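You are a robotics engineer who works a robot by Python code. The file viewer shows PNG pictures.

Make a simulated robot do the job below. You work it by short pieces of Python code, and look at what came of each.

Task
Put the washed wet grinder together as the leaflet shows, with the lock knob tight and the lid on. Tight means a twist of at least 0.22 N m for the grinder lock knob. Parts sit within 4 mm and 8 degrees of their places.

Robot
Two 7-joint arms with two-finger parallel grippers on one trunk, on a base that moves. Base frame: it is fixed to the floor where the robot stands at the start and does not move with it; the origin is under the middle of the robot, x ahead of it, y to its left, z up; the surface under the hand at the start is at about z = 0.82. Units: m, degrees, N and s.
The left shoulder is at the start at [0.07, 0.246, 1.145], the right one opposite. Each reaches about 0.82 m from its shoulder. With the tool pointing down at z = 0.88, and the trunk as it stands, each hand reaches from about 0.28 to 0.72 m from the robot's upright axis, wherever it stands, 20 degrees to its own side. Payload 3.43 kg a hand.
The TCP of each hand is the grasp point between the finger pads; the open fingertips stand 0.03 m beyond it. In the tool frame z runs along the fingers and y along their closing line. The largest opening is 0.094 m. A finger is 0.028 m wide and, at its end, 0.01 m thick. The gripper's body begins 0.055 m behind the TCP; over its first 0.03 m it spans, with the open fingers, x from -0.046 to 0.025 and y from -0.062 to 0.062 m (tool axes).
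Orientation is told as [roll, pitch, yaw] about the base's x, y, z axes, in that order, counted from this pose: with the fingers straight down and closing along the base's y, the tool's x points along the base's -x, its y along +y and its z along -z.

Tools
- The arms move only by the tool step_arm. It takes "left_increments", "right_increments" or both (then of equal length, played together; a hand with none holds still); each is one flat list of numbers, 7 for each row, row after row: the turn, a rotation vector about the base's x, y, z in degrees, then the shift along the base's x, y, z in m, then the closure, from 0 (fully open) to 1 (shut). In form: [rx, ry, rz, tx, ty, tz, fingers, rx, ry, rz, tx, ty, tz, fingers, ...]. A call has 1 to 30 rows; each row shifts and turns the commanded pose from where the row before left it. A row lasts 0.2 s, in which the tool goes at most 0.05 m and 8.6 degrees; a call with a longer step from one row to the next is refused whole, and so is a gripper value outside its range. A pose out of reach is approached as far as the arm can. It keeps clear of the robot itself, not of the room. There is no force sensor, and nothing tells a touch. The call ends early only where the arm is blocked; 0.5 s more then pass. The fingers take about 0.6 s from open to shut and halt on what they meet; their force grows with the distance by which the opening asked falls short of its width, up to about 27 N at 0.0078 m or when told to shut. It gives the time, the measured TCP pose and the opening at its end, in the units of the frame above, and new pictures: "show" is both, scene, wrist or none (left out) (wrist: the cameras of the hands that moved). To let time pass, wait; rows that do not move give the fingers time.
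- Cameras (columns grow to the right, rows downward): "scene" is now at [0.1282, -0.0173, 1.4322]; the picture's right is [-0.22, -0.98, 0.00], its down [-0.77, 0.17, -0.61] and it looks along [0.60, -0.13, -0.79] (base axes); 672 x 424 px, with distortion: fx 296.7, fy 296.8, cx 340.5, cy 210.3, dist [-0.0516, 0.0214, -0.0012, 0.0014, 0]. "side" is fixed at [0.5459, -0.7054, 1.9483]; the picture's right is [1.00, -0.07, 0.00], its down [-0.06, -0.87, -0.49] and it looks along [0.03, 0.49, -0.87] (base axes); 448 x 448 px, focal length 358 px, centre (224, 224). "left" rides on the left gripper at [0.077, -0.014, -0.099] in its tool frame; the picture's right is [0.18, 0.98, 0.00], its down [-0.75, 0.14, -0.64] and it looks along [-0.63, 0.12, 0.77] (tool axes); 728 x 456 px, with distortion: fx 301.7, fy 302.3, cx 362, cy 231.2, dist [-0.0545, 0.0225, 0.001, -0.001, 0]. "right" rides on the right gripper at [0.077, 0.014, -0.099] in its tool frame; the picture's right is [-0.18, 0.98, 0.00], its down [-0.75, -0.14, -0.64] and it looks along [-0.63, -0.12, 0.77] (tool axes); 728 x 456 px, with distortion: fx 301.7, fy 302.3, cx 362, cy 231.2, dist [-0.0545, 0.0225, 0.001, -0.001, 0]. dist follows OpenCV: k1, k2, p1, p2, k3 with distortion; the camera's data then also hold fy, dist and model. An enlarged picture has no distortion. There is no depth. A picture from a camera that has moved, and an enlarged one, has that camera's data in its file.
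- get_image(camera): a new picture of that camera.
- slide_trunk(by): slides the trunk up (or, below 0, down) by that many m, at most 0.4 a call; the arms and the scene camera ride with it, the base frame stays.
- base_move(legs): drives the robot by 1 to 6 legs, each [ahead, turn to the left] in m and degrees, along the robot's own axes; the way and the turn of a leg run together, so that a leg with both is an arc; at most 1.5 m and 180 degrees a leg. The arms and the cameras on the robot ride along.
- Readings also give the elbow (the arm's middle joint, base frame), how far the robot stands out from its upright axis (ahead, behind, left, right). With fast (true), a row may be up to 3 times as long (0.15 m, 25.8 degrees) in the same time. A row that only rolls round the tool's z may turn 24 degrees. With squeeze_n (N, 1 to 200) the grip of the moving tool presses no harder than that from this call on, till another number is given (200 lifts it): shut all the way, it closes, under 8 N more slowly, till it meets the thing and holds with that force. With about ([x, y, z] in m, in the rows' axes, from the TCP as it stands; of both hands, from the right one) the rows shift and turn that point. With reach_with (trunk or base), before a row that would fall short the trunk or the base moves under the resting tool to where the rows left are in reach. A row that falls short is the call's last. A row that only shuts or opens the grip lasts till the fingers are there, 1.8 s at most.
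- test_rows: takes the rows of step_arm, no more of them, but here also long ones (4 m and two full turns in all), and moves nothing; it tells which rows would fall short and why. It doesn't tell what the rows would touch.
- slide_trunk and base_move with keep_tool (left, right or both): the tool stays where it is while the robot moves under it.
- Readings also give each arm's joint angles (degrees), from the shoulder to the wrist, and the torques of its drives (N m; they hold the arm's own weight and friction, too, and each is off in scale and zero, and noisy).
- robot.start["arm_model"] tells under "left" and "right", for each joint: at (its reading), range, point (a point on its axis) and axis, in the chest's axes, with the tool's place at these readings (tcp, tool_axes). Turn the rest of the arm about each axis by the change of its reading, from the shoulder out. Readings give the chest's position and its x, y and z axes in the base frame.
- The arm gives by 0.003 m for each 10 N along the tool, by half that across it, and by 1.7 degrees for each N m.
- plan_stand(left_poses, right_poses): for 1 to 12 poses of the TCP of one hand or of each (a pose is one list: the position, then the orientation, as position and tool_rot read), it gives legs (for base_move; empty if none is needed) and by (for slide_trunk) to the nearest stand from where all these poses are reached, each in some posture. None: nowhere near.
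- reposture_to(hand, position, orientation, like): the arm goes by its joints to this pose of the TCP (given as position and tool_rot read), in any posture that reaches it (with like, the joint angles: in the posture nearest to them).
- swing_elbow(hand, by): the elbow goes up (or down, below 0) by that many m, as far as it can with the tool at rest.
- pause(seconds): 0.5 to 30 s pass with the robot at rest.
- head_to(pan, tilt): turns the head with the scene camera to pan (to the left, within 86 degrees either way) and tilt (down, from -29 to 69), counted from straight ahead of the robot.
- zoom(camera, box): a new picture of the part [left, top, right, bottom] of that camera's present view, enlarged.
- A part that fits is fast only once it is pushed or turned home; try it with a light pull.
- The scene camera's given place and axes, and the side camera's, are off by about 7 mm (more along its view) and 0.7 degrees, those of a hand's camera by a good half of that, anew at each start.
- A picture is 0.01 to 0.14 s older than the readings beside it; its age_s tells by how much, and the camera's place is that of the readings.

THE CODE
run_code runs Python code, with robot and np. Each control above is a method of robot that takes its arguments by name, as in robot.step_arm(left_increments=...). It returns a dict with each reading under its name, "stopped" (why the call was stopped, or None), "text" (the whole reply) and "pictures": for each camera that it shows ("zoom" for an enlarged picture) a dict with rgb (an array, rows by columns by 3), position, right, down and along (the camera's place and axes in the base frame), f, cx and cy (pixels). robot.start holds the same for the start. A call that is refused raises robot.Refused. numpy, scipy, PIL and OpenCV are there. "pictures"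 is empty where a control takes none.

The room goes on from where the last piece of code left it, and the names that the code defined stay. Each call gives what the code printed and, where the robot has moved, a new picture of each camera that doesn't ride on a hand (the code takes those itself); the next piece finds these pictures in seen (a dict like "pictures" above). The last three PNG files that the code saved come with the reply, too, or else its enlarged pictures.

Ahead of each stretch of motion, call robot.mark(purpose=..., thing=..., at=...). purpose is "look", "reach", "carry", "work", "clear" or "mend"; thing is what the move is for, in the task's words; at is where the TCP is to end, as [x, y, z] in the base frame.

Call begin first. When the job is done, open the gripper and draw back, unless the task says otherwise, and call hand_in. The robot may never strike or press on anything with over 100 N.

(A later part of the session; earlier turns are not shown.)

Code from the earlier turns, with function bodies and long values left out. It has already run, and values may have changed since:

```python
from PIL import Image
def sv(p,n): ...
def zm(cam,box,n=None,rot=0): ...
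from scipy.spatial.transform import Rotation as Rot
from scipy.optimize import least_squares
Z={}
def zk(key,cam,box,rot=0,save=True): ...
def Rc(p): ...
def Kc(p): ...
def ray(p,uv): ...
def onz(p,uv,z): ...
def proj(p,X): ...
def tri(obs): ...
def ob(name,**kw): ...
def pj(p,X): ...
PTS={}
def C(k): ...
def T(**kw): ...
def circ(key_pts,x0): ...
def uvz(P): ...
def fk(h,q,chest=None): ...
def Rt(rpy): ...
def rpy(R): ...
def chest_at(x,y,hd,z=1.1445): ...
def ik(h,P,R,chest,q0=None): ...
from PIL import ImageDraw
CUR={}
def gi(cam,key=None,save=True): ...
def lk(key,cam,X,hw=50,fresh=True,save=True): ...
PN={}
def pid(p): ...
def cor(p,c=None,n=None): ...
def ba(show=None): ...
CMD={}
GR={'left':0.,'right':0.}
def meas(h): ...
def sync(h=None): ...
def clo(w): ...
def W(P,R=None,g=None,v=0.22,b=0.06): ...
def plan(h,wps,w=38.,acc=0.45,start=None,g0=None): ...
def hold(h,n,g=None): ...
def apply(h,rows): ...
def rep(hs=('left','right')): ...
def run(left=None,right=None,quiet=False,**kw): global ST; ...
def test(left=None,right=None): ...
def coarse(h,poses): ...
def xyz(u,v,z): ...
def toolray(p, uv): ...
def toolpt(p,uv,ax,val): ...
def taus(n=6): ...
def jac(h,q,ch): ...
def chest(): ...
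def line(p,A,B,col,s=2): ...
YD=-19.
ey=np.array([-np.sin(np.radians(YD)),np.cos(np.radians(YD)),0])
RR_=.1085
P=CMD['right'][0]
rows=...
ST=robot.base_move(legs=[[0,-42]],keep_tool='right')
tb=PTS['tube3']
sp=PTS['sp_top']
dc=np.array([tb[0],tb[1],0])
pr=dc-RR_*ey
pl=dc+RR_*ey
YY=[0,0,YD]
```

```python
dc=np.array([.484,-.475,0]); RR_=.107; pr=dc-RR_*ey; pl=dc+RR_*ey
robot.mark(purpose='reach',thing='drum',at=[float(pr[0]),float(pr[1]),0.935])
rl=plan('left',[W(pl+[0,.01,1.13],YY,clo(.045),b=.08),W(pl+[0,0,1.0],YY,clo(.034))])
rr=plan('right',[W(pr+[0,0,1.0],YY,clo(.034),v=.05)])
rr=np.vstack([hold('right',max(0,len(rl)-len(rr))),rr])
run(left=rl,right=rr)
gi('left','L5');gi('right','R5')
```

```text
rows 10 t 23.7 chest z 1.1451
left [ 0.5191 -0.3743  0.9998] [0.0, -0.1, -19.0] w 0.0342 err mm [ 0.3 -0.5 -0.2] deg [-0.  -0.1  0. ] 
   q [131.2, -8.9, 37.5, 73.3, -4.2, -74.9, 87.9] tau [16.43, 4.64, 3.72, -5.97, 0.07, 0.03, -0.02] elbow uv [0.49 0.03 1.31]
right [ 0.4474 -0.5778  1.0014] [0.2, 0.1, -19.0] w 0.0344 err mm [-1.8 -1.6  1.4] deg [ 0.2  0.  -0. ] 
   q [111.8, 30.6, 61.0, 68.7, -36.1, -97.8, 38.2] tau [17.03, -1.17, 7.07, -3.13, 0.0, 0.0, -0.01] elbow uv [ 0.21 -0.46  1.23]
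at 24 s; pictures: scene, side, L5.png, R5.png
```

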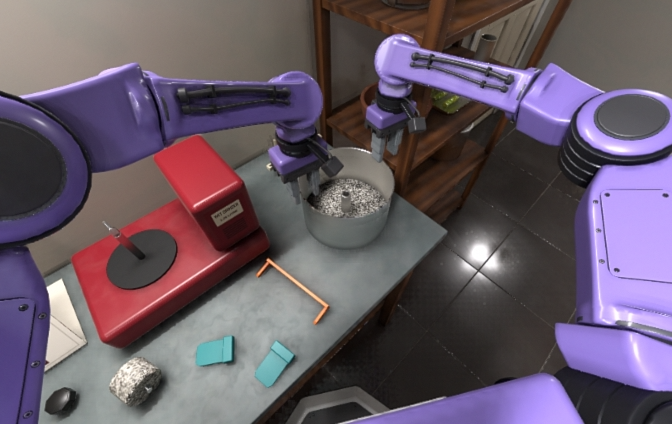

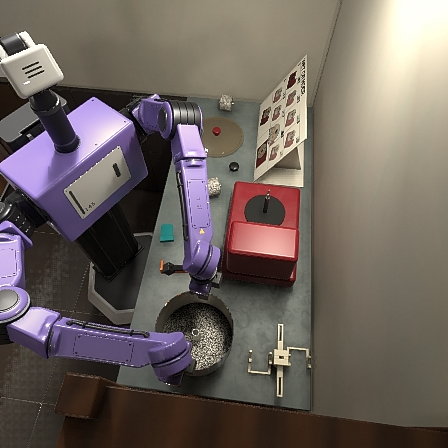

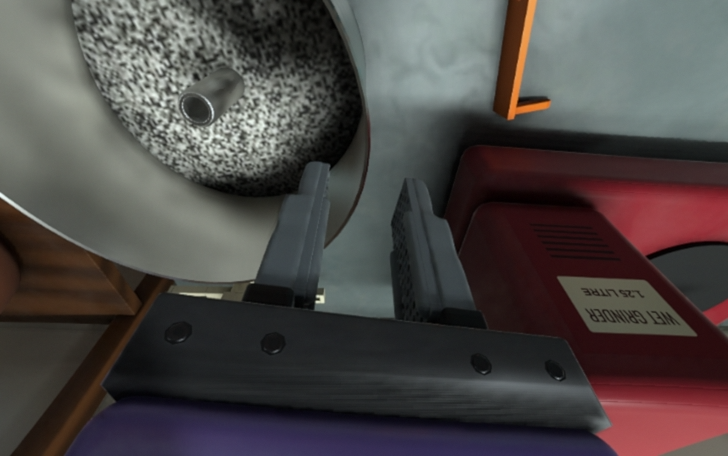

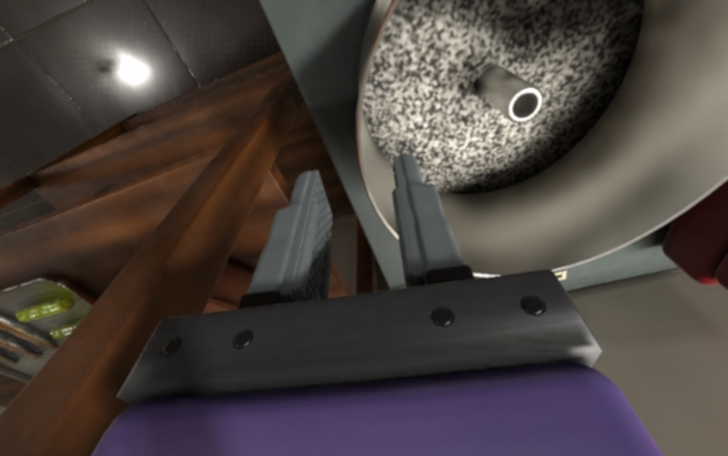

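```python
lk('d_l7','left',[.484,-.475,.905],62); lk('d_r7','right',[.484,-.475,.905],62)
for k in ('d_l7','d_r7'): print(pj(C(k),[.484,-.475,.905]))
for k,uv in [('L5',(369,140)),('R5',(359,130))]:
    X=onz(C(k),uv,.955); print(k,np.linalg.norm(X[:2]-dc[:2]))
```

```text
[[365.4116 228.3093]]
[[362.6566 229.3845]]
L5 0.10685481437458992
R5 0.10656051535169354
at 24 s; pictures: d_l7.png, d_r7.png
```

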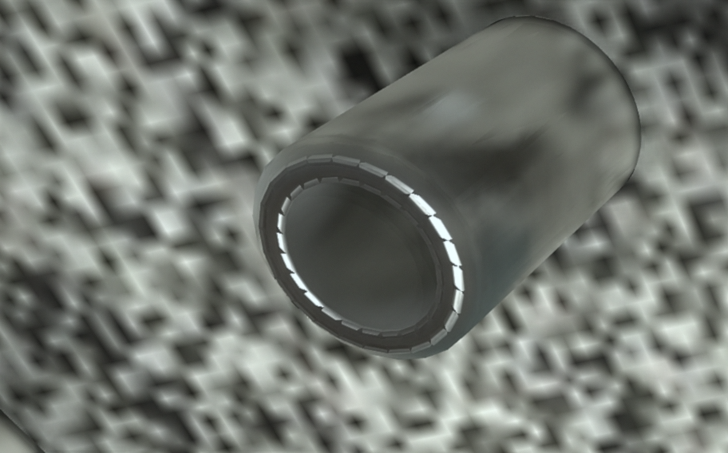

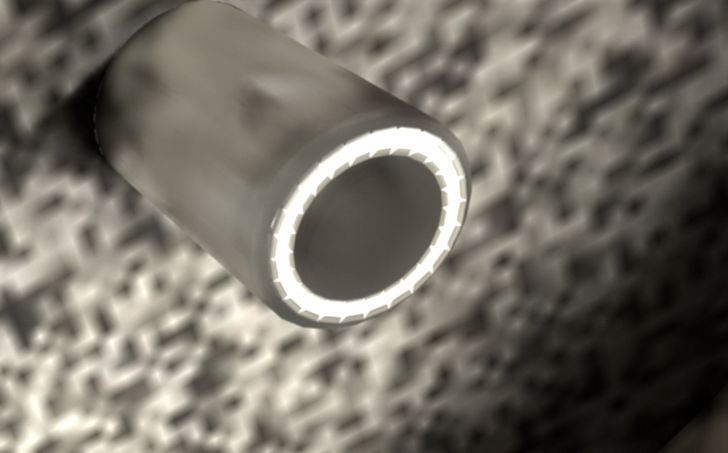

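```python
ob('tube3',d_l7=(361,256),d_r7=(369,227))
lk('b_l7','left',PTS['bar_f'],62); print(pj(C('b_l7'),PTS['bar_f']))
ba(['tube','sp'])
print([ (p[0],np.round(PN[p][:3]*1000,1).tolist(),np.round(np.degrees(PN[p][3:]),2).tolist()) for p in PN])
```

```text
[[361.8256 228.197 ]]
scene [ -2.3126  -5.297  -12.8916] [-0.3673 -0.3464 -0.6842]
side [-0.6011  0.7238 -2.7245] [-0.1211  0.1116 -0.4489]
left [ 0.2454 -4.2152 -0.5081] [-0.3394 -0.1806 -0.2672]
right [ 1.0796 -0.6244 -0.8679] [-0.027  -0.001   0.5387]
armBR [ 0.7132 -0.6491  0.8663] [('h_sd', [-4.0, 1.5])]
hubBR [ 0.739  -0.576   0.8855] [('h_sd', [2.3, -1.3])]
knob [0.6446 0.1658 0.8467] [('s_sc', [-0.4, 3.9])]
sp_top [ 0.729  -0.0832  1.0312] []
tube [ 0.425  -0.4504  0.9058] []
tube2 [ 0.484  -0.4715  0.9062] []
tube3 [ 0.4841 -0.4749  0.9067] []
rms 0.7463698815310215
[('left', [-0.0, -0.1, 0.3], [-0.09, -0.04, 0.05]), ('left', [0.2, 0.0, -0.2], [0.04, -0.06, -0.02]), ('right', [-0.1, -0.1, 0.1], [-0.02, -0.01, 0.01]), ('right', [-0.2, 0.1, -0.2], [0.05, 0.06, -0.04]), ('scene', [0.1, 0.0, 0.0], [-0.03, 0.03, -0.0]), ('scene', [0.0, -0.0, 0.0], [-0.01, -0.01, -0.02]), ('right', [0.1, -0.2, 0.1], [-0.03, -0.02, -0.01]), ('scene', [-0.1, -0.1, -0.1], [-0.02, 0.04, 0.01]), ('right', [0.1, -0.1, 0.0], [-0.01, -0.02, -0.01]), ('right', [-0.0, 0.3, -0.1], [0.02, 0.01, 0.01]), ('scene', [0.1, 0.1, 0.1], [0.01, -0.07, 0.05]), ('left', [-0.3, 0.1, -0.1], [0.03, 0.05, -0.02]), ('right', [0.1, -0.0, 0.1], [0.0, -0.02, -0.01])]
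at 24 s; pictures: b_l7.png
```

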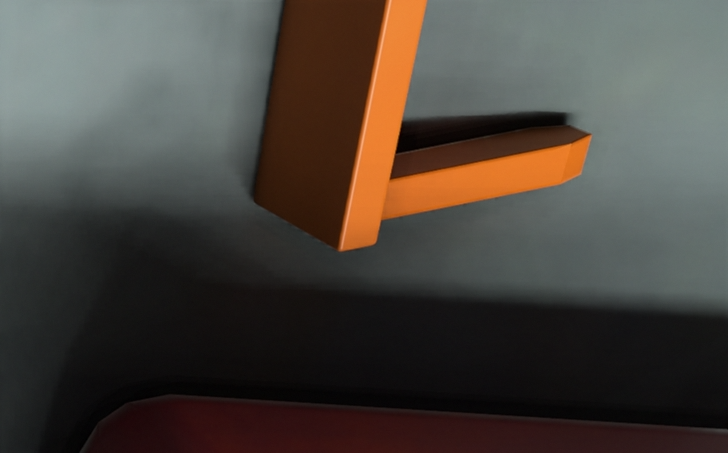

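```python
ob('bar_f',b_l7=(359,248))
def blend(h,k=.7):
    P,R=meas(h); Pc,Rc_=CMD[h]; CMD[h]=(Pc+k*(P-Pc),Rot.from_rotvec(.5*Rot.from_matrix(R@Rc_.T).as_rotvec()).as_matrix()@Rc_)
blend('left');blend('right')
run(left=plan('left',[W(pl+[0,0,.935],YY,v=.12)]),right=plan('right',[W(pr+[0,0,.935],YY,v=.12)]))
run(left=hold('left',1,1.),right=hold('right',1,1.))
lk('gl1','left',[.484,-.475,.905],62,save=False); lk('gr1','right',[.484,-.475,.905],62,save=False)
BL=[int(x) for x in np.round(np.r_[proj(cor(CUR['left']),[.484,-.475,.905])[0]-[62,39],proj(cor(CUR['left']),[.484,-.475,.905])[0]+[62,39]])]
BR=[int(x) for x in np.round(np.r_[proj(cor(CUR['right']),[.484,-.475,.905])[0]-[62,39],proj(cor(CUR['right']),[.484,-.475,.905])[0]+[62,39]])]
zk('gl1','left',BL,save=False);zk('gr1','right',BR,save=False)
TAU0={h:np.array(ST[h+'_joint torques']) for h in ('left','right')}; M0={h:meas(h) for h in ('left','right')}
robot.mark(purpose='carry',thing='drum',at=[float(sp[0]+.049),float(sp[1]-.096),1.016])
up=np.array([0,0,.02])
run(left=plan('left',[W(CMD['left'][0]+up,v=.04)],acc=.15),right=plan('right',[W(CMD['right'][0]+up,v=.04)],acc=.15))
zk('gl2','left',BL,save=False);zk('gr2','right',BR,save=False)
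def mont(keys,name,cols=2):
    ims=[np.asarray(Z[k]['rgb']) for k in keys]; H=max(i.shape[0] for i in ims);Wd=max(i.shape[1] for i in ims)
    out=np.zeros((H*int(np.ceil(len(ims)/cols)),Wd*cols,3),np.uint8)
    for i,im in enumerate(ims): out[(i//cols)*H:(i//cols)*H+im.shape[0],(i%cols)*Wd:(i%cols)*Wd+im.shape[1]]=im
    Image.fromarray(out).save(name)
mont(['gl1','gr1','gl2','gr2'],'m.png')
for h in ('left','right'):
    J=jac(h,ST[h+'_joint angles'],chest()); dt=np.array(ST[h+'_joint torques'])-TAU0[h]; print(h,'Fz',J[2]@dt/(J[2]@J[2]))
```

```text
rows 5 t 25.2 chest z 1.1462
left [ 0.5193 -0.3743  0.9356] [0.0, -0.1, -19.0] w 0.0342 err mm [ 0.5 -0.5  0.6] deg [-0.  -0.1  0. ] 
   q [124.5, -10.5, 35.1, 73.7, -9.8, -66.6, 86.5] tau [16.06, 3.29, 3.12, -6.24, -0.01, 0.05, -0.06] elbow uv [0.5  0.01 1.29]
right [ 0.4484 -0.5759  0.9344] [-0.1, -0.3, -19.0] w 0.0344 err mm [-0.8  0.3 -0.6] deg [-0.2 -0.3 -0. ] 
   q [105.1, 31.0, 60.9, 70.1, -43.9, -89.3, 36.4] tau [17.0, -0.05, 7.07, -2.53, -0.09, 0.06, -0.05] elbow uv [ 0.22 -0.46  1.2 ]
rows 1 t 25.9 chest z 1.1462
left [ 0.5197 -0.3744  0.9345] [-0.1, 0.1, -19.3] w 0.0072 err mm [ 0.9 -0.6 -0.5] deg [-0.1  0.1 -0.3] 
   q [124.5, -10.4, 35.2, 73.7, -9.6, -66.7, 86.3] tau [15.93, 4.53, 2.2, -6.05, 0.0, -0.38, 0.04] elbow uv [0.5  0.01 1.29]
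right [ 0.4484 -0.5737  0.9336] [0.0, -0.3, -18.8] w 0.0071 err mm [-0.8  2.5 -1.4] deg [-0.1 -0.3  0.2] 
   q [105.0, 30.9, 61.0, 70.1, -43.9, -89.2, 36.2] tau [17.17, 0.82, 6.87, -3.34, -0.61, -0.13, -0.02] elbow uv [ 0.22 -0.46  1.2 ]
rows 4 t 27.1 chest z 1.1454
left [ 0.5183 -0.3759  0.9499] [0.1, 0.4, -18.9] w 0.0075 err mm [-0.5 -2.1 -5.1] deg [0.2 0.3 0.1] 
   q [126.4, -10.0, 35.9, 73.9, -7.9, -68.8, 86.9] tau [22.41, 6.29, 3.81, -7.96, 0.0, -0.84, -0.02] elbow uv [0.5  0.01 1.29]
right [ 0.4505 -0.576   0.9479] [0.1, 0.2, -18.4] w 0.0075 err mm [ 1.3  0.2 -7.1] deg [0.2 0.2 0.6] 
   q [106.9, 30.9, 60.7, 70.2, -41.9, -91.2, 36.4] tau [23.82, 1.76, 9.85, -6.61, -1.12, -0.35, 0.18] elbow uv [ 0.22 -0.46  1.21]
left Fz 12.200506437754932
right Fz 12.231139244774582
at 27 s; pictures: scene, side, m.png
```

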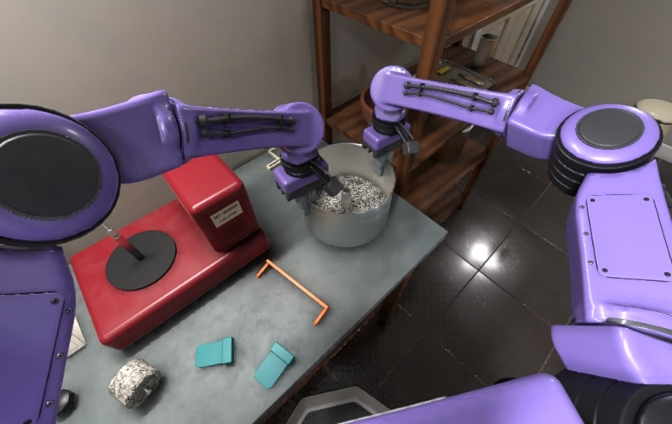

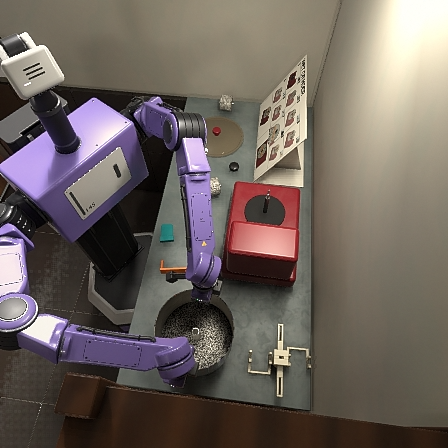

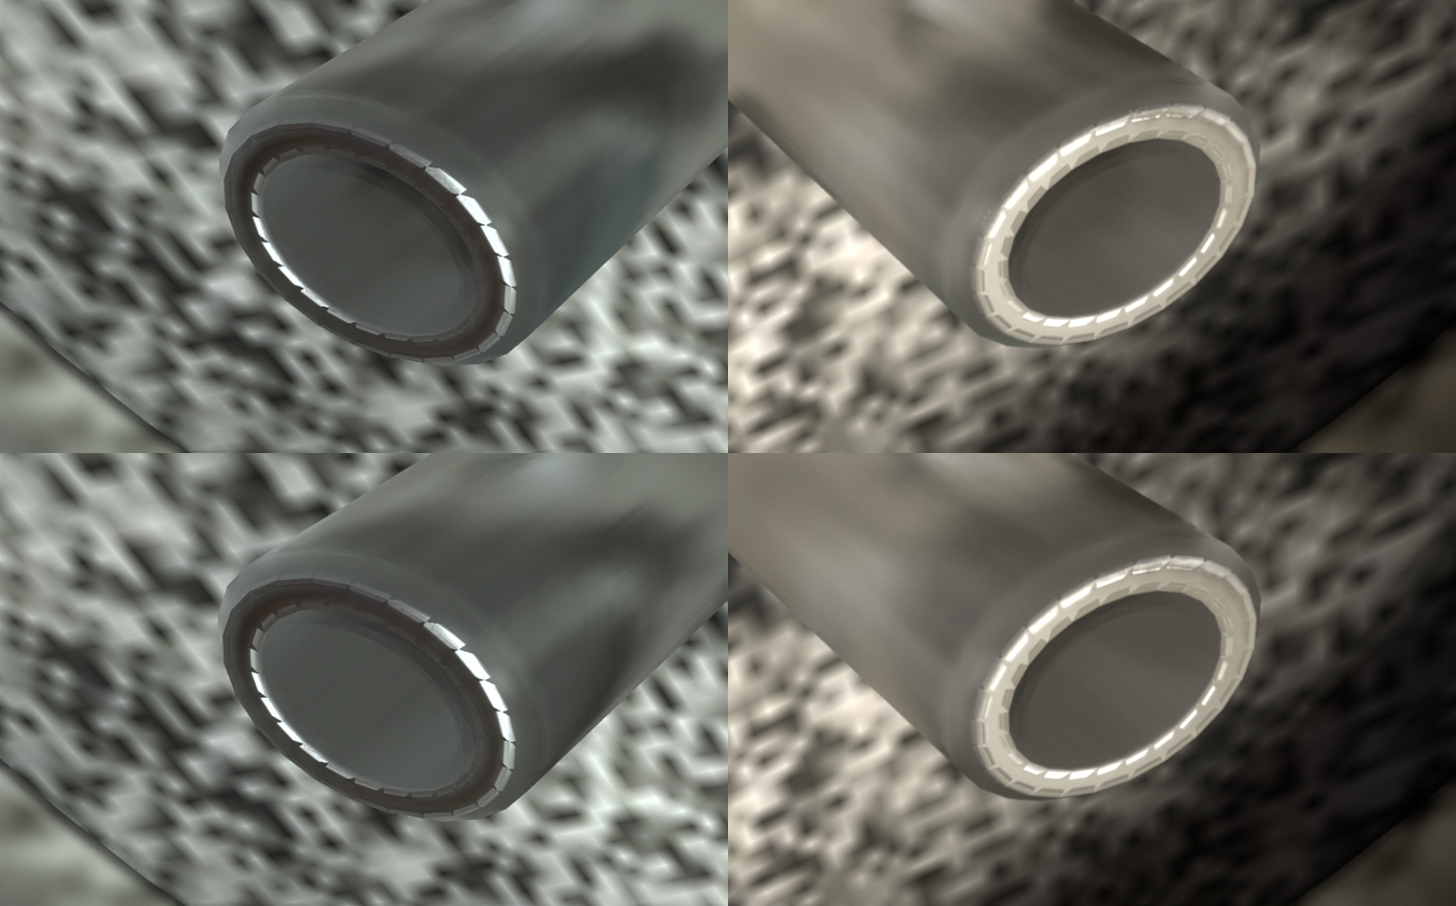

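```python
def both(dP,v=.12,acc=.2):
    r=plan('left',[W(CMD['left'][0]+np.array(dP),v=v)],acc=acc); r2=r.copy(); r2[:,6]=GR['right']
    return run(left=r,right=r2)
both([0,0,.145])
before={h:meas(h) for h in CMD}
ST=robot.slide_trunk(by=0.095); print(ST['stopped'])
for h in CMD: CMD[h]=(CMD[h][0]+[0,0,.095],CMD[h][1])
rep(); print(ST['chest position'])
zk('gl3','left',BL,save=False);zk('gr3','right',BR,save=False); mont(['gl1','gr1','gl3','gr3'],'m.png')
```

```text
rows 10 t 29.5 chest z 1.1451
left [ 0.5194 -0.3761  1.0982] [0.7, 0.5, -18.8] w 0.0075 err mm [ 0.6 -2.3 -1.8] deg [0.8 0.2 0.2] 
   q [137.3, -7.3, 41.4, 66.3, 4.6, -92.3, 92.7] tau [23.21, 8.53, 4.29, -10.13, 0.11, -0.69, -0.05] elbow uv [0.47 0.04 1.34]
right [ 0.452  -0.5768  1.0931] [0.5, 0.2, -18.4] w 0.0075 err mm [ 2.8 -0.6 -6.9] deg [0.5 0.  0.6] 
   q [119.7, 27.3, 61.6, 62.4, -24.4, -110.7, 40.9] tau [21.53, 1.25, 7.5, -7.55, -1.52, -0.47, 0.15] elbow uv [ 0.21 -0.44  1.27]
None
left [ 0.5198 -0.3767  1.1904] [0.7, 0.5, -18.8] w 0.0075 err mm [ 1.  -2.9 -4.6] deg [0.8 0.2 0.2] 
   q [137.2, -7.2, 41.6, 66.4, 4.4, -92.3, 92.9] tau [23.16, 9.12, 4.37, -10.44, 0.0, -0.68, -0.12] elbow uv [0.47 0.04 1.43]
right [ 0.4522 -0.5774  1.1868] [0.4, 0.2, -18.4] w 0.0075 err mm [ 3.  -1.2 -8.2] deg [0.4 0.1 0.6] 
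   q [118.7, 27.8, 63.5, 62.5, -25.5, -111.7, 41.8] tau [22.46, 1.44, 7.87, -7.26, -1.58, -0.53, 0.18] elbow uv [ 0.22 -0.44  1.36]
[0.1415, -0.0042, 1.2406]
at 31 s; pictures: scene, side, m.png
```

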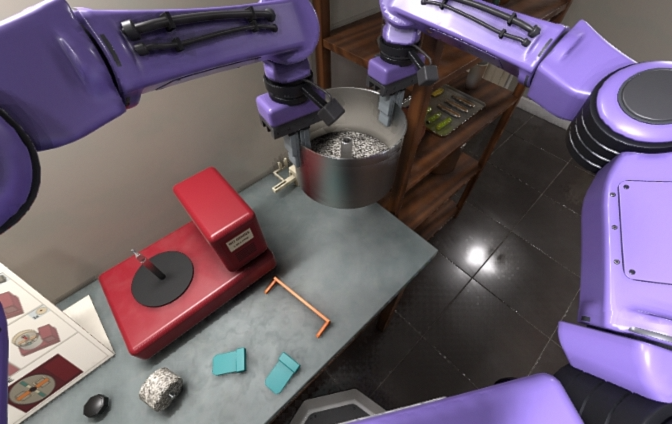

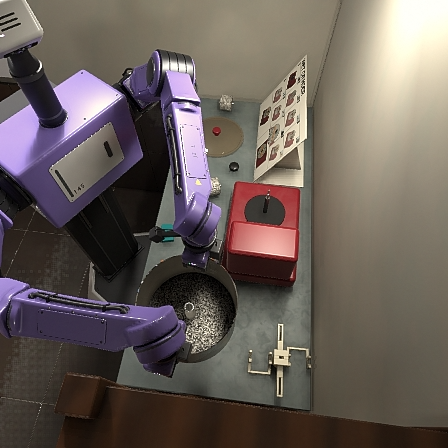

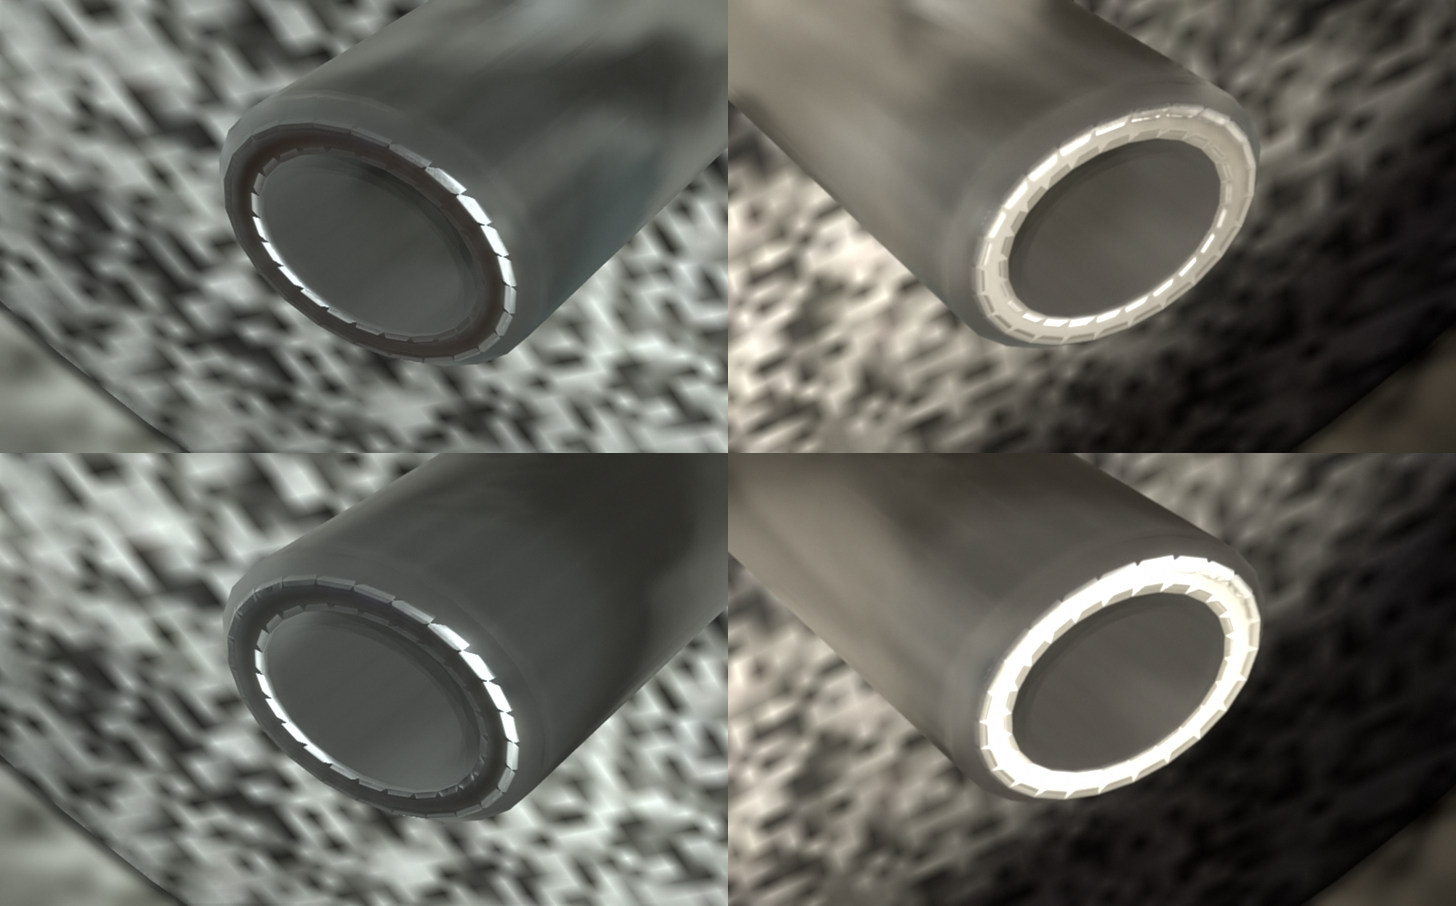

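```python
ERR={h:meas(h)[0]-CMD[h][0] for h in CMD}
ST=robot.base_move(legs=[[0,46]]); print(ST['text']); sync()
zk('gl4','left',BL,save=False);zk('gr4','right',BR,save=False); mont(['gl1','gr1','gl4','gr4'],'m.png')
mid=(meas('left')[0]+meas('right')[0])/2; print('mid',mid,'spindle',sp)
```

```text
clock: 34.1
left_position: [0.6748, 0.0135, 1.1918]
left_tool_rot: [0.7, 0.4, 27.4]
left_width: 0.0075
left_joint angles: [137.1, -7.3, 41.6, 66.1, 4.6, -92.5, 92.9]
left_joint torques: [22.18, 9.11, 3.94, -10.44, 0.11, -0.59, 0.01]
left_elbow: [0.4042, 0.2093, 1.434]
right_position: [0.772, -0.1739, 1.1876]
right_tool_rot: [0.6, 0.2, 28.0]
right_width: 0.0075
right_joint angles: [118.8, 27.7, 63.4, 62.4, -25.3, -111.7, 41.8]
right_joint torques: [22.15, 1.14, 8.09, -6.52, -1.17, -0.42, 0.22]
right_elbow: [0.4779, -0.334, 1.3569]
trunk travel left (down, up): [-0.82, 0.02]
robot x, y, heading: [0.1369, 0.0007, 4.4]
stands out: [0.678, 0.272, 0.309, 0.437]
chest position: [0.143, -0.0025, 1.2389]
chest axes: [[0.9973, 0.0729, -0.0031], [-0.0729, 0.9973, 0.0017], [0.0032, -0.0015, 1.0]]
head pan, tilt: [-12.4, 52.3]
mid [ 0.7234 -0.0802  1.1897] spindle [ 0.7298 -0.0835  1.0306]
at 34 s; pictures: scene, side, m.png
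```

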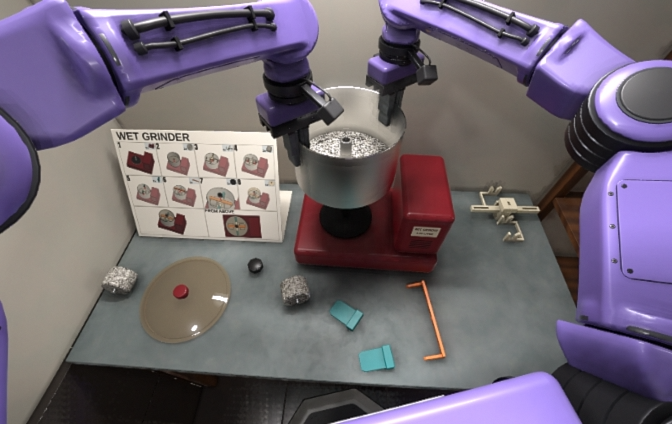

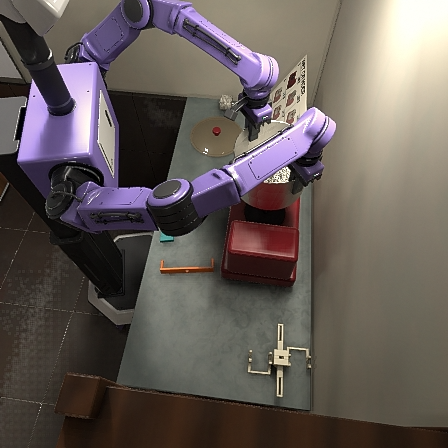

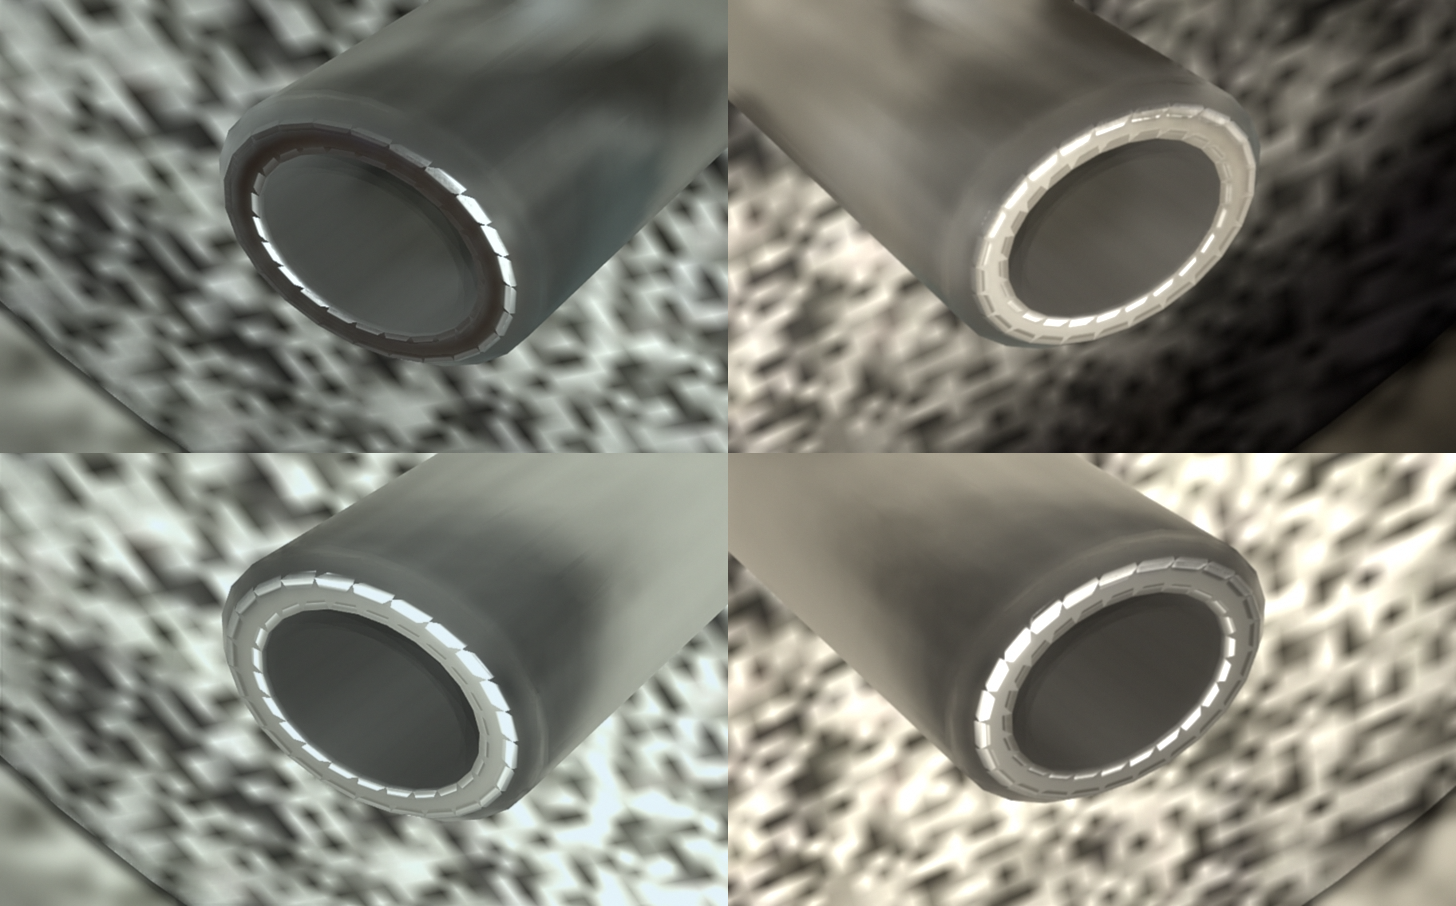

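```python
def drumpose():
    # rigid fit from both hands' readings (positions strongly, orientations too)
    A=[];B=[]
    for h in ('left','right'):
        P0,R0_=M0[h];P,R=meas(h)
        for o in ([0,0,0],[0,0,.06],[0,0,-.06],[.06,0,0],[-.06,0,0]): A.append(P0+R0_@o);B.append(P+R@o)
    A=np.array(A);B=np.array(B); Rr=Rot.align_vectors(B-B.mean(0),A-A.mean(0))[0].as_matrix()
    f=lambda X: Rr@(np.array(X)-A.mean(0))+B.mean(0)
    return f([.484,-.475,.8215]),f([.484,-.475,.906]),Rr
b_,t_,Rr=drumpose(); print('bottom',b_,'top',t_,'axis',Rr[:,2])
lk('d_sc8','scene',t_,50); print(pj(C('d_sc8'),t_))
lk('sp_sc8','scene',[sp[0],sp[1],.93],50); print(pj(C('sp_sc8'),[sp[0],sp[1],.9025]))
lk('d_sd8','side',[sp[0],sp[1],1.08],50)
```

```text
bottom [ 0.7226 -0.0797  1.0772] top [ 0.7237 -0.0806  1.1616] axis [ 0.0133 -0.0103  0.9999]
[[335.6449 212.8397]]
[[335.1062 255.7962]]
at 34 s; pictures: d_sc8.png, sp_sc8.png, d_sd8.png
```

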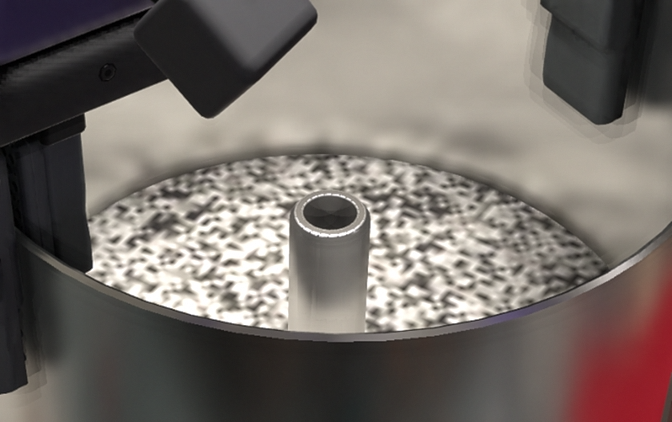

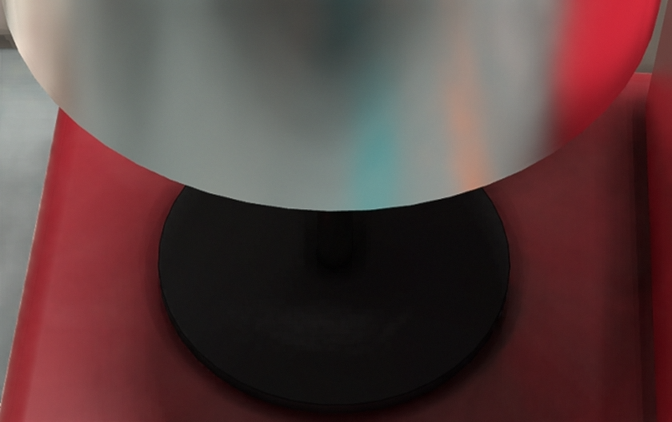

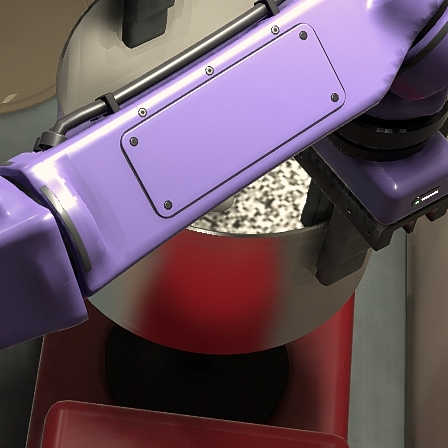

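```python
def drum_move(bottom_now,bottom_to,rv=np.zeros(3),v=.06,acc=.15):
    Rr=Rot.from_rotvec(rv).as_matrix(); rows={}
    d=np.array(bottom_to)-bottom_now
    base=plan('left',[W(CMD['left'][0]+d,v=v)],acc=acc); fr=np.linalg.norm(base[:,3:6],axis=1); fr/=fr.sum()
    for h in ('left','right'):
        P=meas(h)[0]; dP=Rr@(P-bottom_now)+bottom_to-P
        rows[h]=np.array([list(np.degrees(rv)*f)+list(dP*f)+[GR[h]] for f in fr])
    return run(**rows)
OFF=np.array([0.0002,0.0010,0])
b_,t_,Rr=drumpose()
drum_move(b_+OFF,np.array([.7296,-.0834,1.040]),np.cross(Rr[:,2],[0,0,1]))
b_,t_,Rr=drumpose(); print('bottom',b_+OFF,'top',t_+OFF,'axis',Rr[:,2])
def overlay(k,curves,name=None):
    im=Image.fromarray(np.asarray(Z[k]['rgb'])); d=ImageDraw.Draw(im)
    for X,col in curves:
        uv=pj(C(k),np.atleast_2d(X))
        for x,y in uv: d.ellipse([x-1,y-1,x+1,y+1],fill=col)
    im.save(name or k+'.png')
def ring(c,r,R=np.eye(3),n=48):
    a=np.linspace(0,2*np.pi,n,endpoint=False); return np.array(c)+np.stack([r*np.cos(a),r*np.sin(a),0*a],1)@R.T
def drumviews():
    b_,t_,Rr=drumpose(); b=b_+OFF;t=t_+OFF
    cv=[(ring(b,.108,Rr),'lime'),(ring(b+Rr[:,2]*.134,.108,Rr),'yellow'),(ring(t,.0085,Rr,12),'red'),(ring([.7296,-.0834,.9022],.07),'cyan')]
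    lk('a','scene',b+[0,0,.03],110,save=False); overlay('a',cv)
    lk('b','side',b+[0,0,.03],50,save=False); overlay('b',cv)
    lk('c','scene',t,50,save=False); overlay('c',cv); print(pj(C('c'),t))
drumviews()
```

```text
rows 6 t 36.7 chest z 1.2393
left [0.6758 0.0116 1.1556] [-0.2, 0.2, 27.5] w 0.0075 err mm [-4.3  1.6  2.6] deg [-0.1  0.2  0.1] 
   q [135.5, -7.8, 39.9, 69.5, 1.4, -84.8, 90.5] tau [21.07, 7.67, 4.25, -9.89, -0.02, -0.43, -0.03] elbow uv [0.37 0.28 1.43]
right [ 0.7727 -0.1747  1.1547] [-0.2, -0.2, 28.1] w 0.0075 err mm [-4.7  2.7  2.6] deg [0.1 0.  0.1] 
   q [117.0, 29.0, 61.8, 65.7, -29.9, -105.7, 39.7] tau [23.22, 0.61, 9.66, -6.36, -0.45, -0.19, 0.08] elbow uv [ 0.53 -0.25  1.35]
bottom [ 0.725  -0.0813  1.0426] top [ 0.7251 -0.0813  1.1271] axis [0.0014 0.001  1.    ]
[[337.6854 211.2899]]
at 37 s; pictures: scene, side, a.png, b.png, c.png
```

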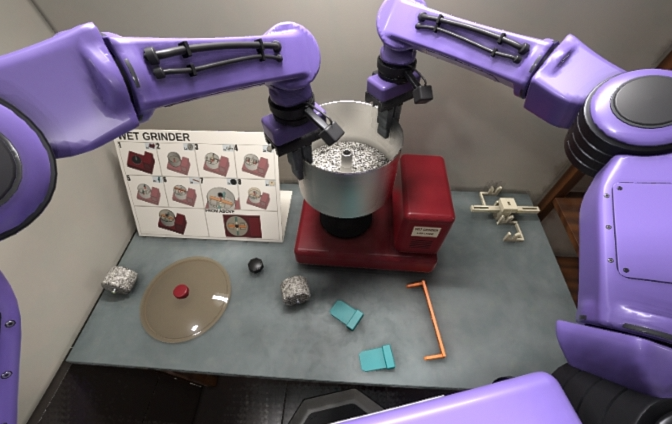

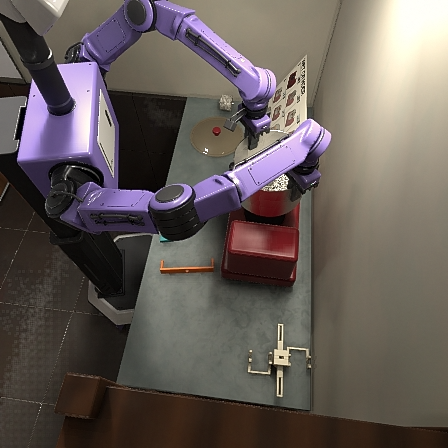

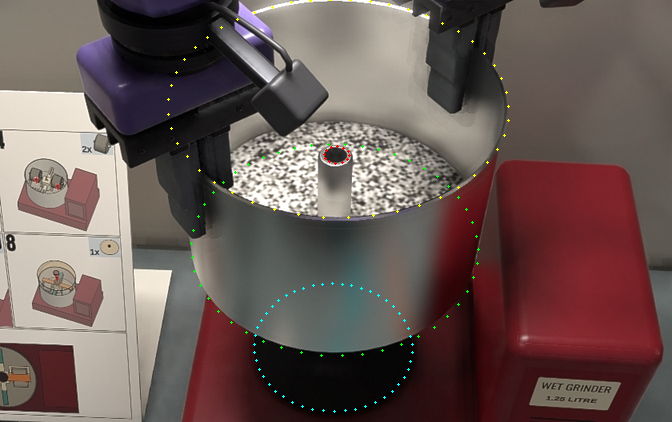

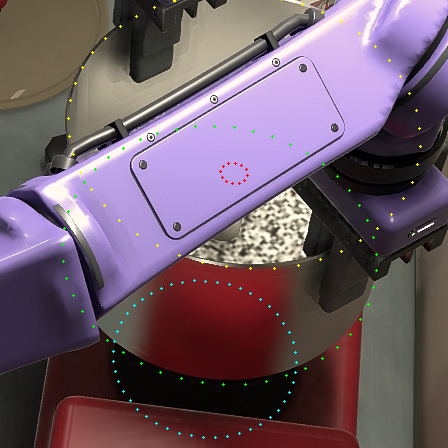

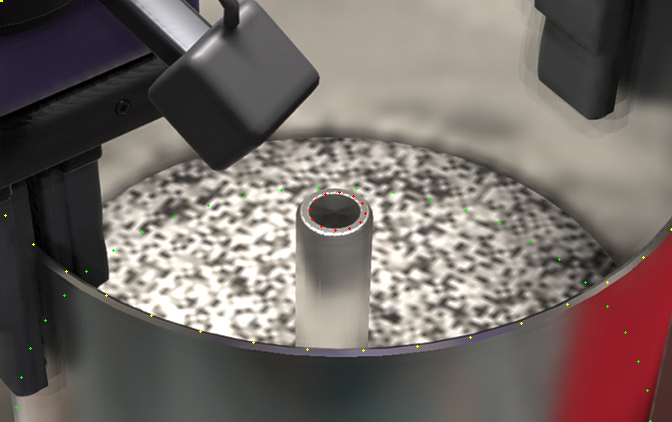

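```python
from scipy.ndimage import map_coordinates, gaussian_filter
def edges(k,X,Tn,rng=8,sig=1.0,mode='max'):
    p=C(k); im=np.asarray(Z[k]['rgb']).astype(float); im=np.stack([gaussian_filter(im[...,c],sig) for c in range(3)],-1)
    uv=pj(p,X); t=pj(p,X+Tn*1e-4)-uv; t/=np.linalg.norm(t,axis=1)[:,None]; n=np.stack([t[:,1],-t[:,0]],1)
    s=np.arange(-rng,rng+.01,.25); out=[];W_=[]
    for i in range(len(X)):
        prof=0
        for o in (-2,0,2):
            q=uv[i]+s[:,None]*n[i]+o*t[i]; prof=prof+np.stack([map_coordinates(im[...,c],[q[:,1],q[:,0]],order=1,mode='nearest') for c in range(3)],1)/3
        g=np.linalg.norm(np.gradient(prof,axis=0),axis=1)*4; j=g.argmax(); out.append(uv[i]+s[j]*n[i]); 
        ins=0<=out[-1][0]<im.shape[1]-1 and 0<=out[-1][1]<im.shape[0]-1
        W_.append(g[j] if (0<j<len(s)-1 and ins) else 0)
    return np.array(out),n,np.array(W_)
def arc(c,r,a0,a1,n=20):
    a=np.radians(np.linspace(a0,a1,n)); return np.array(c)+np.stack([r*np.cos(a),r*np.sin(a),0*a],1),np.stack([-np.sin(a),np.cos(a),0*a],1)
def dots(k,pts,name=None,col='lime',r=1):
    im=Image.fromarray(np.asarray(Z[k]['rgb'])); d=ImageDraw.Draw(im)
    for x,y in pts: d.ellipse([x-r,y-r,x+r,y+r],fill=col)
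    im.save(name or k+'.png')
def fitdrum(b0):
    lk('fa','scene',b0+[-.06,0,-.04],75,save=False); lk('fb','side',b0+[0,-.02,.03],46,save=False)
    # disc in scene for the camera's pose error
    X,Tn=arc([.7296,-.0834,.9022],.07,100,245); e,n,w=edges('fa',X,Tn,5)
    items=[('fa',0,.108,110,235),('fb',0,.108,215,320),('fb',.134,.108,105,160)]
    data=[]; b=b0.copy()
    for it in range(2):
        data=[]
        for k,dz,r,a0,a1 in items:
            X,Tn=arc(b+[0,0,dz],r,a0,a1); e,n,w=edges(k,X,Tn,8 if it==0 else 4); data.append((k,X-b,e,n,w))
        def res(x): return np.concatenate([(((pj(C(k),D+x)-e)*n).sum(1))*(w>1) for k,D,e,n,w in data])
        s=least_squares(res,b,loss='soft_l1',f_scale=.7,x_scale=.001); b=s.x
    print('fit bottom',b,'res',np.round(s.fun,1))
    for k in ('fa','fb'): dots(k,np.vstack([e for kk,D,e,n,w in data if kk==k]))
    return b
b_,t_,Rr=drumpose(); bf=fitdrum(b_+OFF)
lk('fc','scene',PTS['wB_ft'],55); print({n:np.round(pj(C('fc'),PTS[n])[0],1).tolist() for n in PTS if n.startswith('wB')})
```

```text
fit bottom [ 0.7257 -0.0799  1.0467] res [-2.3 -1.7 -1.2 -0.9 -0.7 -0.4  0.2  0.4  0.5  0.2  0.3  0.5  0.6  0.6  0.3 -0.4 -0.4 -0.6 -0.6 -0.8  0.9  0.9  0.9  0.7  0.7  0.5  0.3  0.  -0.2
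 -0.2 -0.9 -0.9 -1.2 -1.2 -1.7 -2.2 -2.4 -2.7 -2.9 -3.   0.   0.   0.   0.  -0.   0.   0.   0.   0.   0.  -0.   0.  -0.  -0.1 -3.1 -2.3 -2.3 -1.8
 -1.5 -1.3]
{'wB_fs': [357.4, 208.9], 'wB_ft': [333.7, 207.9], 'wB_ns': [294.8, 293.2], 'wB_nt': [286.6, 270.9]}
at 37 s; pictures: fa.png, fb.png, fc.png
```

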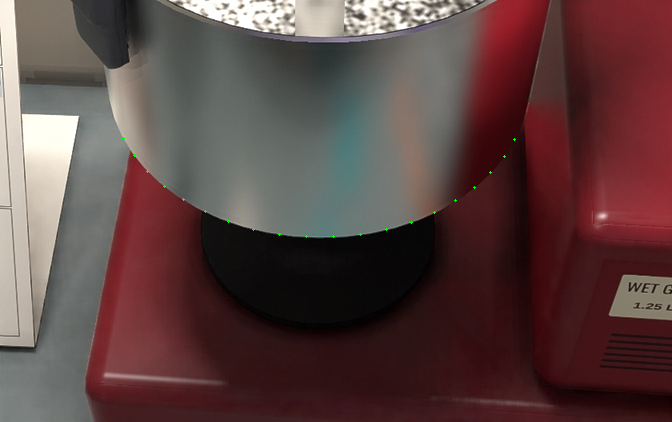

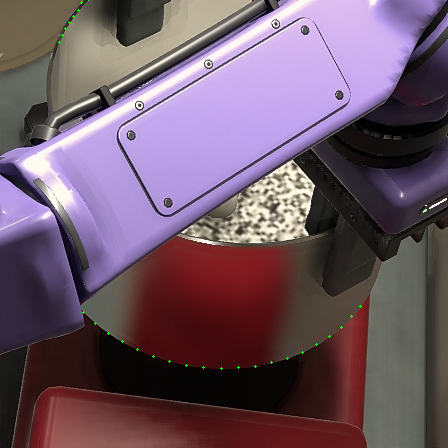

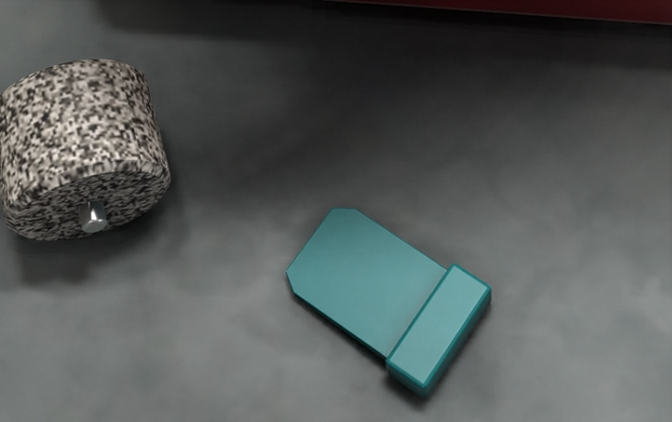

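```python
items=[('fa',0,0,110,235),('fb',0,0,215,320),('fb',.134,1,140,160)]
x=np.r_[bf,.107,.108]
for it in range(2):
    data=[]
    for k,dz,ri,a0,a1 in items:
        X,Tn=arc(x[:3]+[0,0,dz],x[3+ri],a0,a1); e,n,w=edges(k,X,Tn,5); U=(X-x[:3]-[0,0,dz])/x[3+ri]; data.append((k,dz,ri,U,e,n,w))
    def res(y): return np.r_[np.concatenate([(((pj(C(k),U*y[3+ri]+y[:3]+[0,0,dz])-e)*n).sum(1))*(w>1) for k,dz,ri,U,e,n,w in data]),(y[4]-.108)*1000]
    s=least_squares(res,x,loss='soft_l1',f_scale=.7,x_scale=.001); x=s.x
print(x,np.round(s.fun,1))
print('tube top from scene at z',[(z,onz(C('c'),(335,211),z)) for z in (1.126,1.128,1.130)])
# stereo of the tube top from the two hand cameras
zk('gl5','left',BL,save=False);zk('gr5','right',BR,save=False); mont(['gl5','gr5'],'m.png')
print(T(gl5=(371,246),gr5=(394,231)), T(gl5=(371,246),gr5=(394,231),c=(335,211)))
print('at pickup',T(gl1=(368,243),gr1=(390,229)))
```

```text
[ 0.7248 -0.0802  1.0449  0.1062  0.1067] [ 0.3  0.3  0.3  0.   0.  -0.  -0.  -0.  -0.  -0.5 -0.5 -0.  -0.  -0.3 -0.  -1.  -0.3 -0.5 -0.   0.3  0.7  1.   0.7  0.7  0.4  0.4  0.4  0.2 -0.1
 -0.1 -0.1 -0.1 -0.3 -0.1 -0.3 -0.3 -0.3 -0.3 -0.   0.2 -1.   2.2  2.5 -0.8 -0.5 -0.5 -0.5 -0.3 -0.3 -0.3 -0.3 -0.   0.2  0.2  0.4  0.2  0.2  0.2
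  0.2  0.2 -1.3]
tube top from scene at z [(1.126, array([ 0.7265, -0.0807,  1.126 ])), (1.128, array([ 0.7243, -0.0803,  1.128 ])), (1.13, array([ 0.7221, -0.0799,  1.13  ]))]
(array([ 0.7235, -0.0818,  1.1284]), array([0.1, 0.1])) (array([ 0.7237, -0.0811,  1.1282]), array([0.6, 0.4, 0.9]))
at pickup (array([ 0.4843, -0.4738,  0.9069]), array([0.4, 0.4]))
at 37 s; pictures: m.png
```

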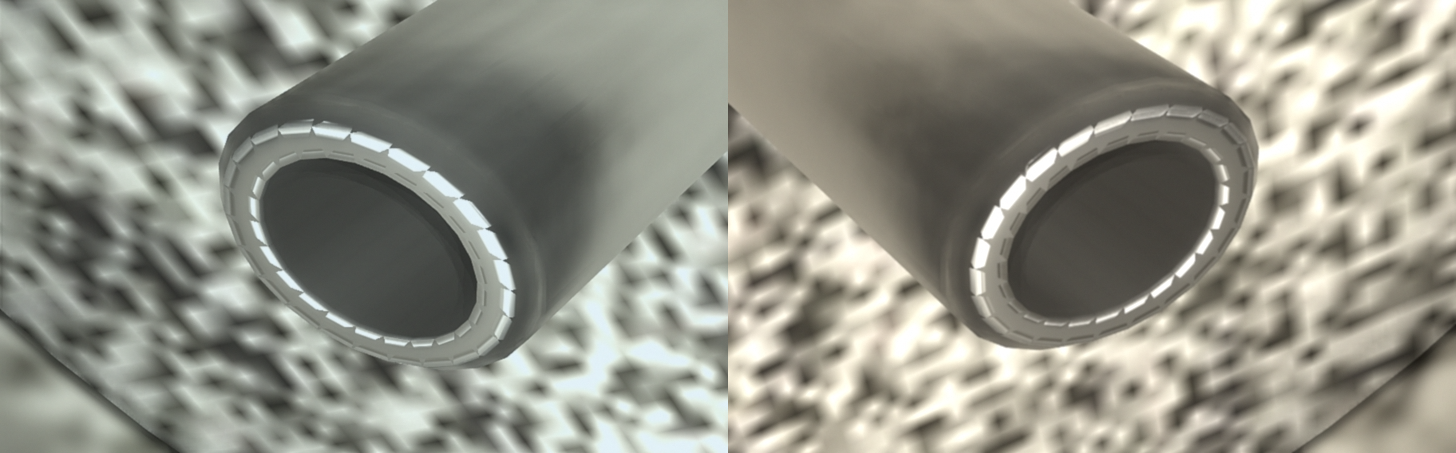

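```python
sp=PTS['sp_top']; print(sp)
r=plan('left',[W(CMD['left'][0]+[.0046,-.0028,-.008],v=.04,b=.003),W(CMD['left'][0]+[.0046,-.0028,-.042],v=.04)],acc=.15)
run(left=r,right=r)
def drumfit2(x):
    lk('fa','scene',x[:3]+[-.06,0,-.02],75,save=False); lk('fb','side',x[:3]+[0,-.02,.03],46,save=False)
    for it in range(3):
        data=[]
        for k,dz,ri,a0,a1 in items:
            X,Tn=arc(x[:3]+[0,0,dz],x[3+ri],a0,a1); e,n,w=edges(k,X,Tn,7 if it==0 else 4); U=(X-x[:3]-[0,0,dz])/x[3+ri]; data.append((k,dz,ri,U,e,n,w))
        def res(y): return np.r_[np.concatenate([(((pj(C(k),U*y[3+ri]+y[:3]+[0,0,dz])-e)*n).sum(1))*(w>1) for k,dz,ri,U,e,n,w in data]),(y[4]-.1067)*5000,(y[3]-.1062)*5000]
        s=least_squares(res,x,loss='cauchy',f_scale=.7,x_scale=.001); x=s.x
    for k in ('fa','fb'): dots(k,np.vstack([d[4] for d in data if d[0]==k]))
    print('fit',x,np.round(s.fun,1)); return x
b_,t_,Rr=drumpose(); print('hands',b_,Rr[:,2])
x=drumfit2(np.r_[b_+[0,.0018,.0023],.1062,.1067])
def fz():
    out=[]
    for h in ('left','right'):
        J=jac(h,ST[h+'_joint angles'],chest()); out.append(round(float(J[2]@np.array(ST[h+'_joint torques'])/(J[2]@J[2])),1))
    return out
print(fz())
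```

```text
[ 0.729  -0.0832  1.0312]
rows 7 t 38.6 chest z 1.2413
left [0.6797 0.0102 1.1145] [-0.1, 0.2, 27.3] w 0.0075 err mm [-5.   3.   3.5] deg [-0.   0.2 -0.1] 
   q [131.9, -9.5, 38.0, 70.2, -1.3, -78.9, 88.4] tau [21.55, 7.32, 3.62, -10.27, -0.12, -0.33, -0.01] elbow uv [0.38 0.28 1.41]
right [ 0.7771 -0.1775  1.1129] [-0.2, -0.2, 28.0] w 0.0075 err mm [-4.9  2.7  2.8] deg [0.1 0.  0. ] 
   q [112.4, 30.5, 63.0, 67.2, -35.5, -101.0, 38.4] tau [23.27, 0.85, 9.82, -5.49, -0.45, -0.43, -0.02] elbow uv [ 0.54 -0.25  1.33]
hands [ 0.7287 -0.0842  1.0011] [ 0.0028 -0.0016  1.    ]
fit [ 0.7288 -0.0833  1.0035  0.1063  0.1067] [ 0.3  0.3  0.3 -0.  -0.  -0.  -0.  -0.  -0.  -0.3 -0.3 -0.  -0.  -0.  -0.  -0.3 -0.  -0.  -0.   0.3 -0.   0.7  0.7  0.5  0.5  0.   0.7 -1.  -1.3
 -0.5  1.7  0.   0.   0.   0.  -0.2  0.   0.   0.   0.3  2.   2.3  2.3  2.5  2.5  2.5  2.5 -0.5 -0.5 -0.5 -0.2 -0.3  2.5  2.5 -0.  -0.  -0.3 -0.3
 -0.   0.2 -0.   0.7]
[42.2, 40.2]
at 39 s; pictures: scene, side, fa.png, fb.png
```

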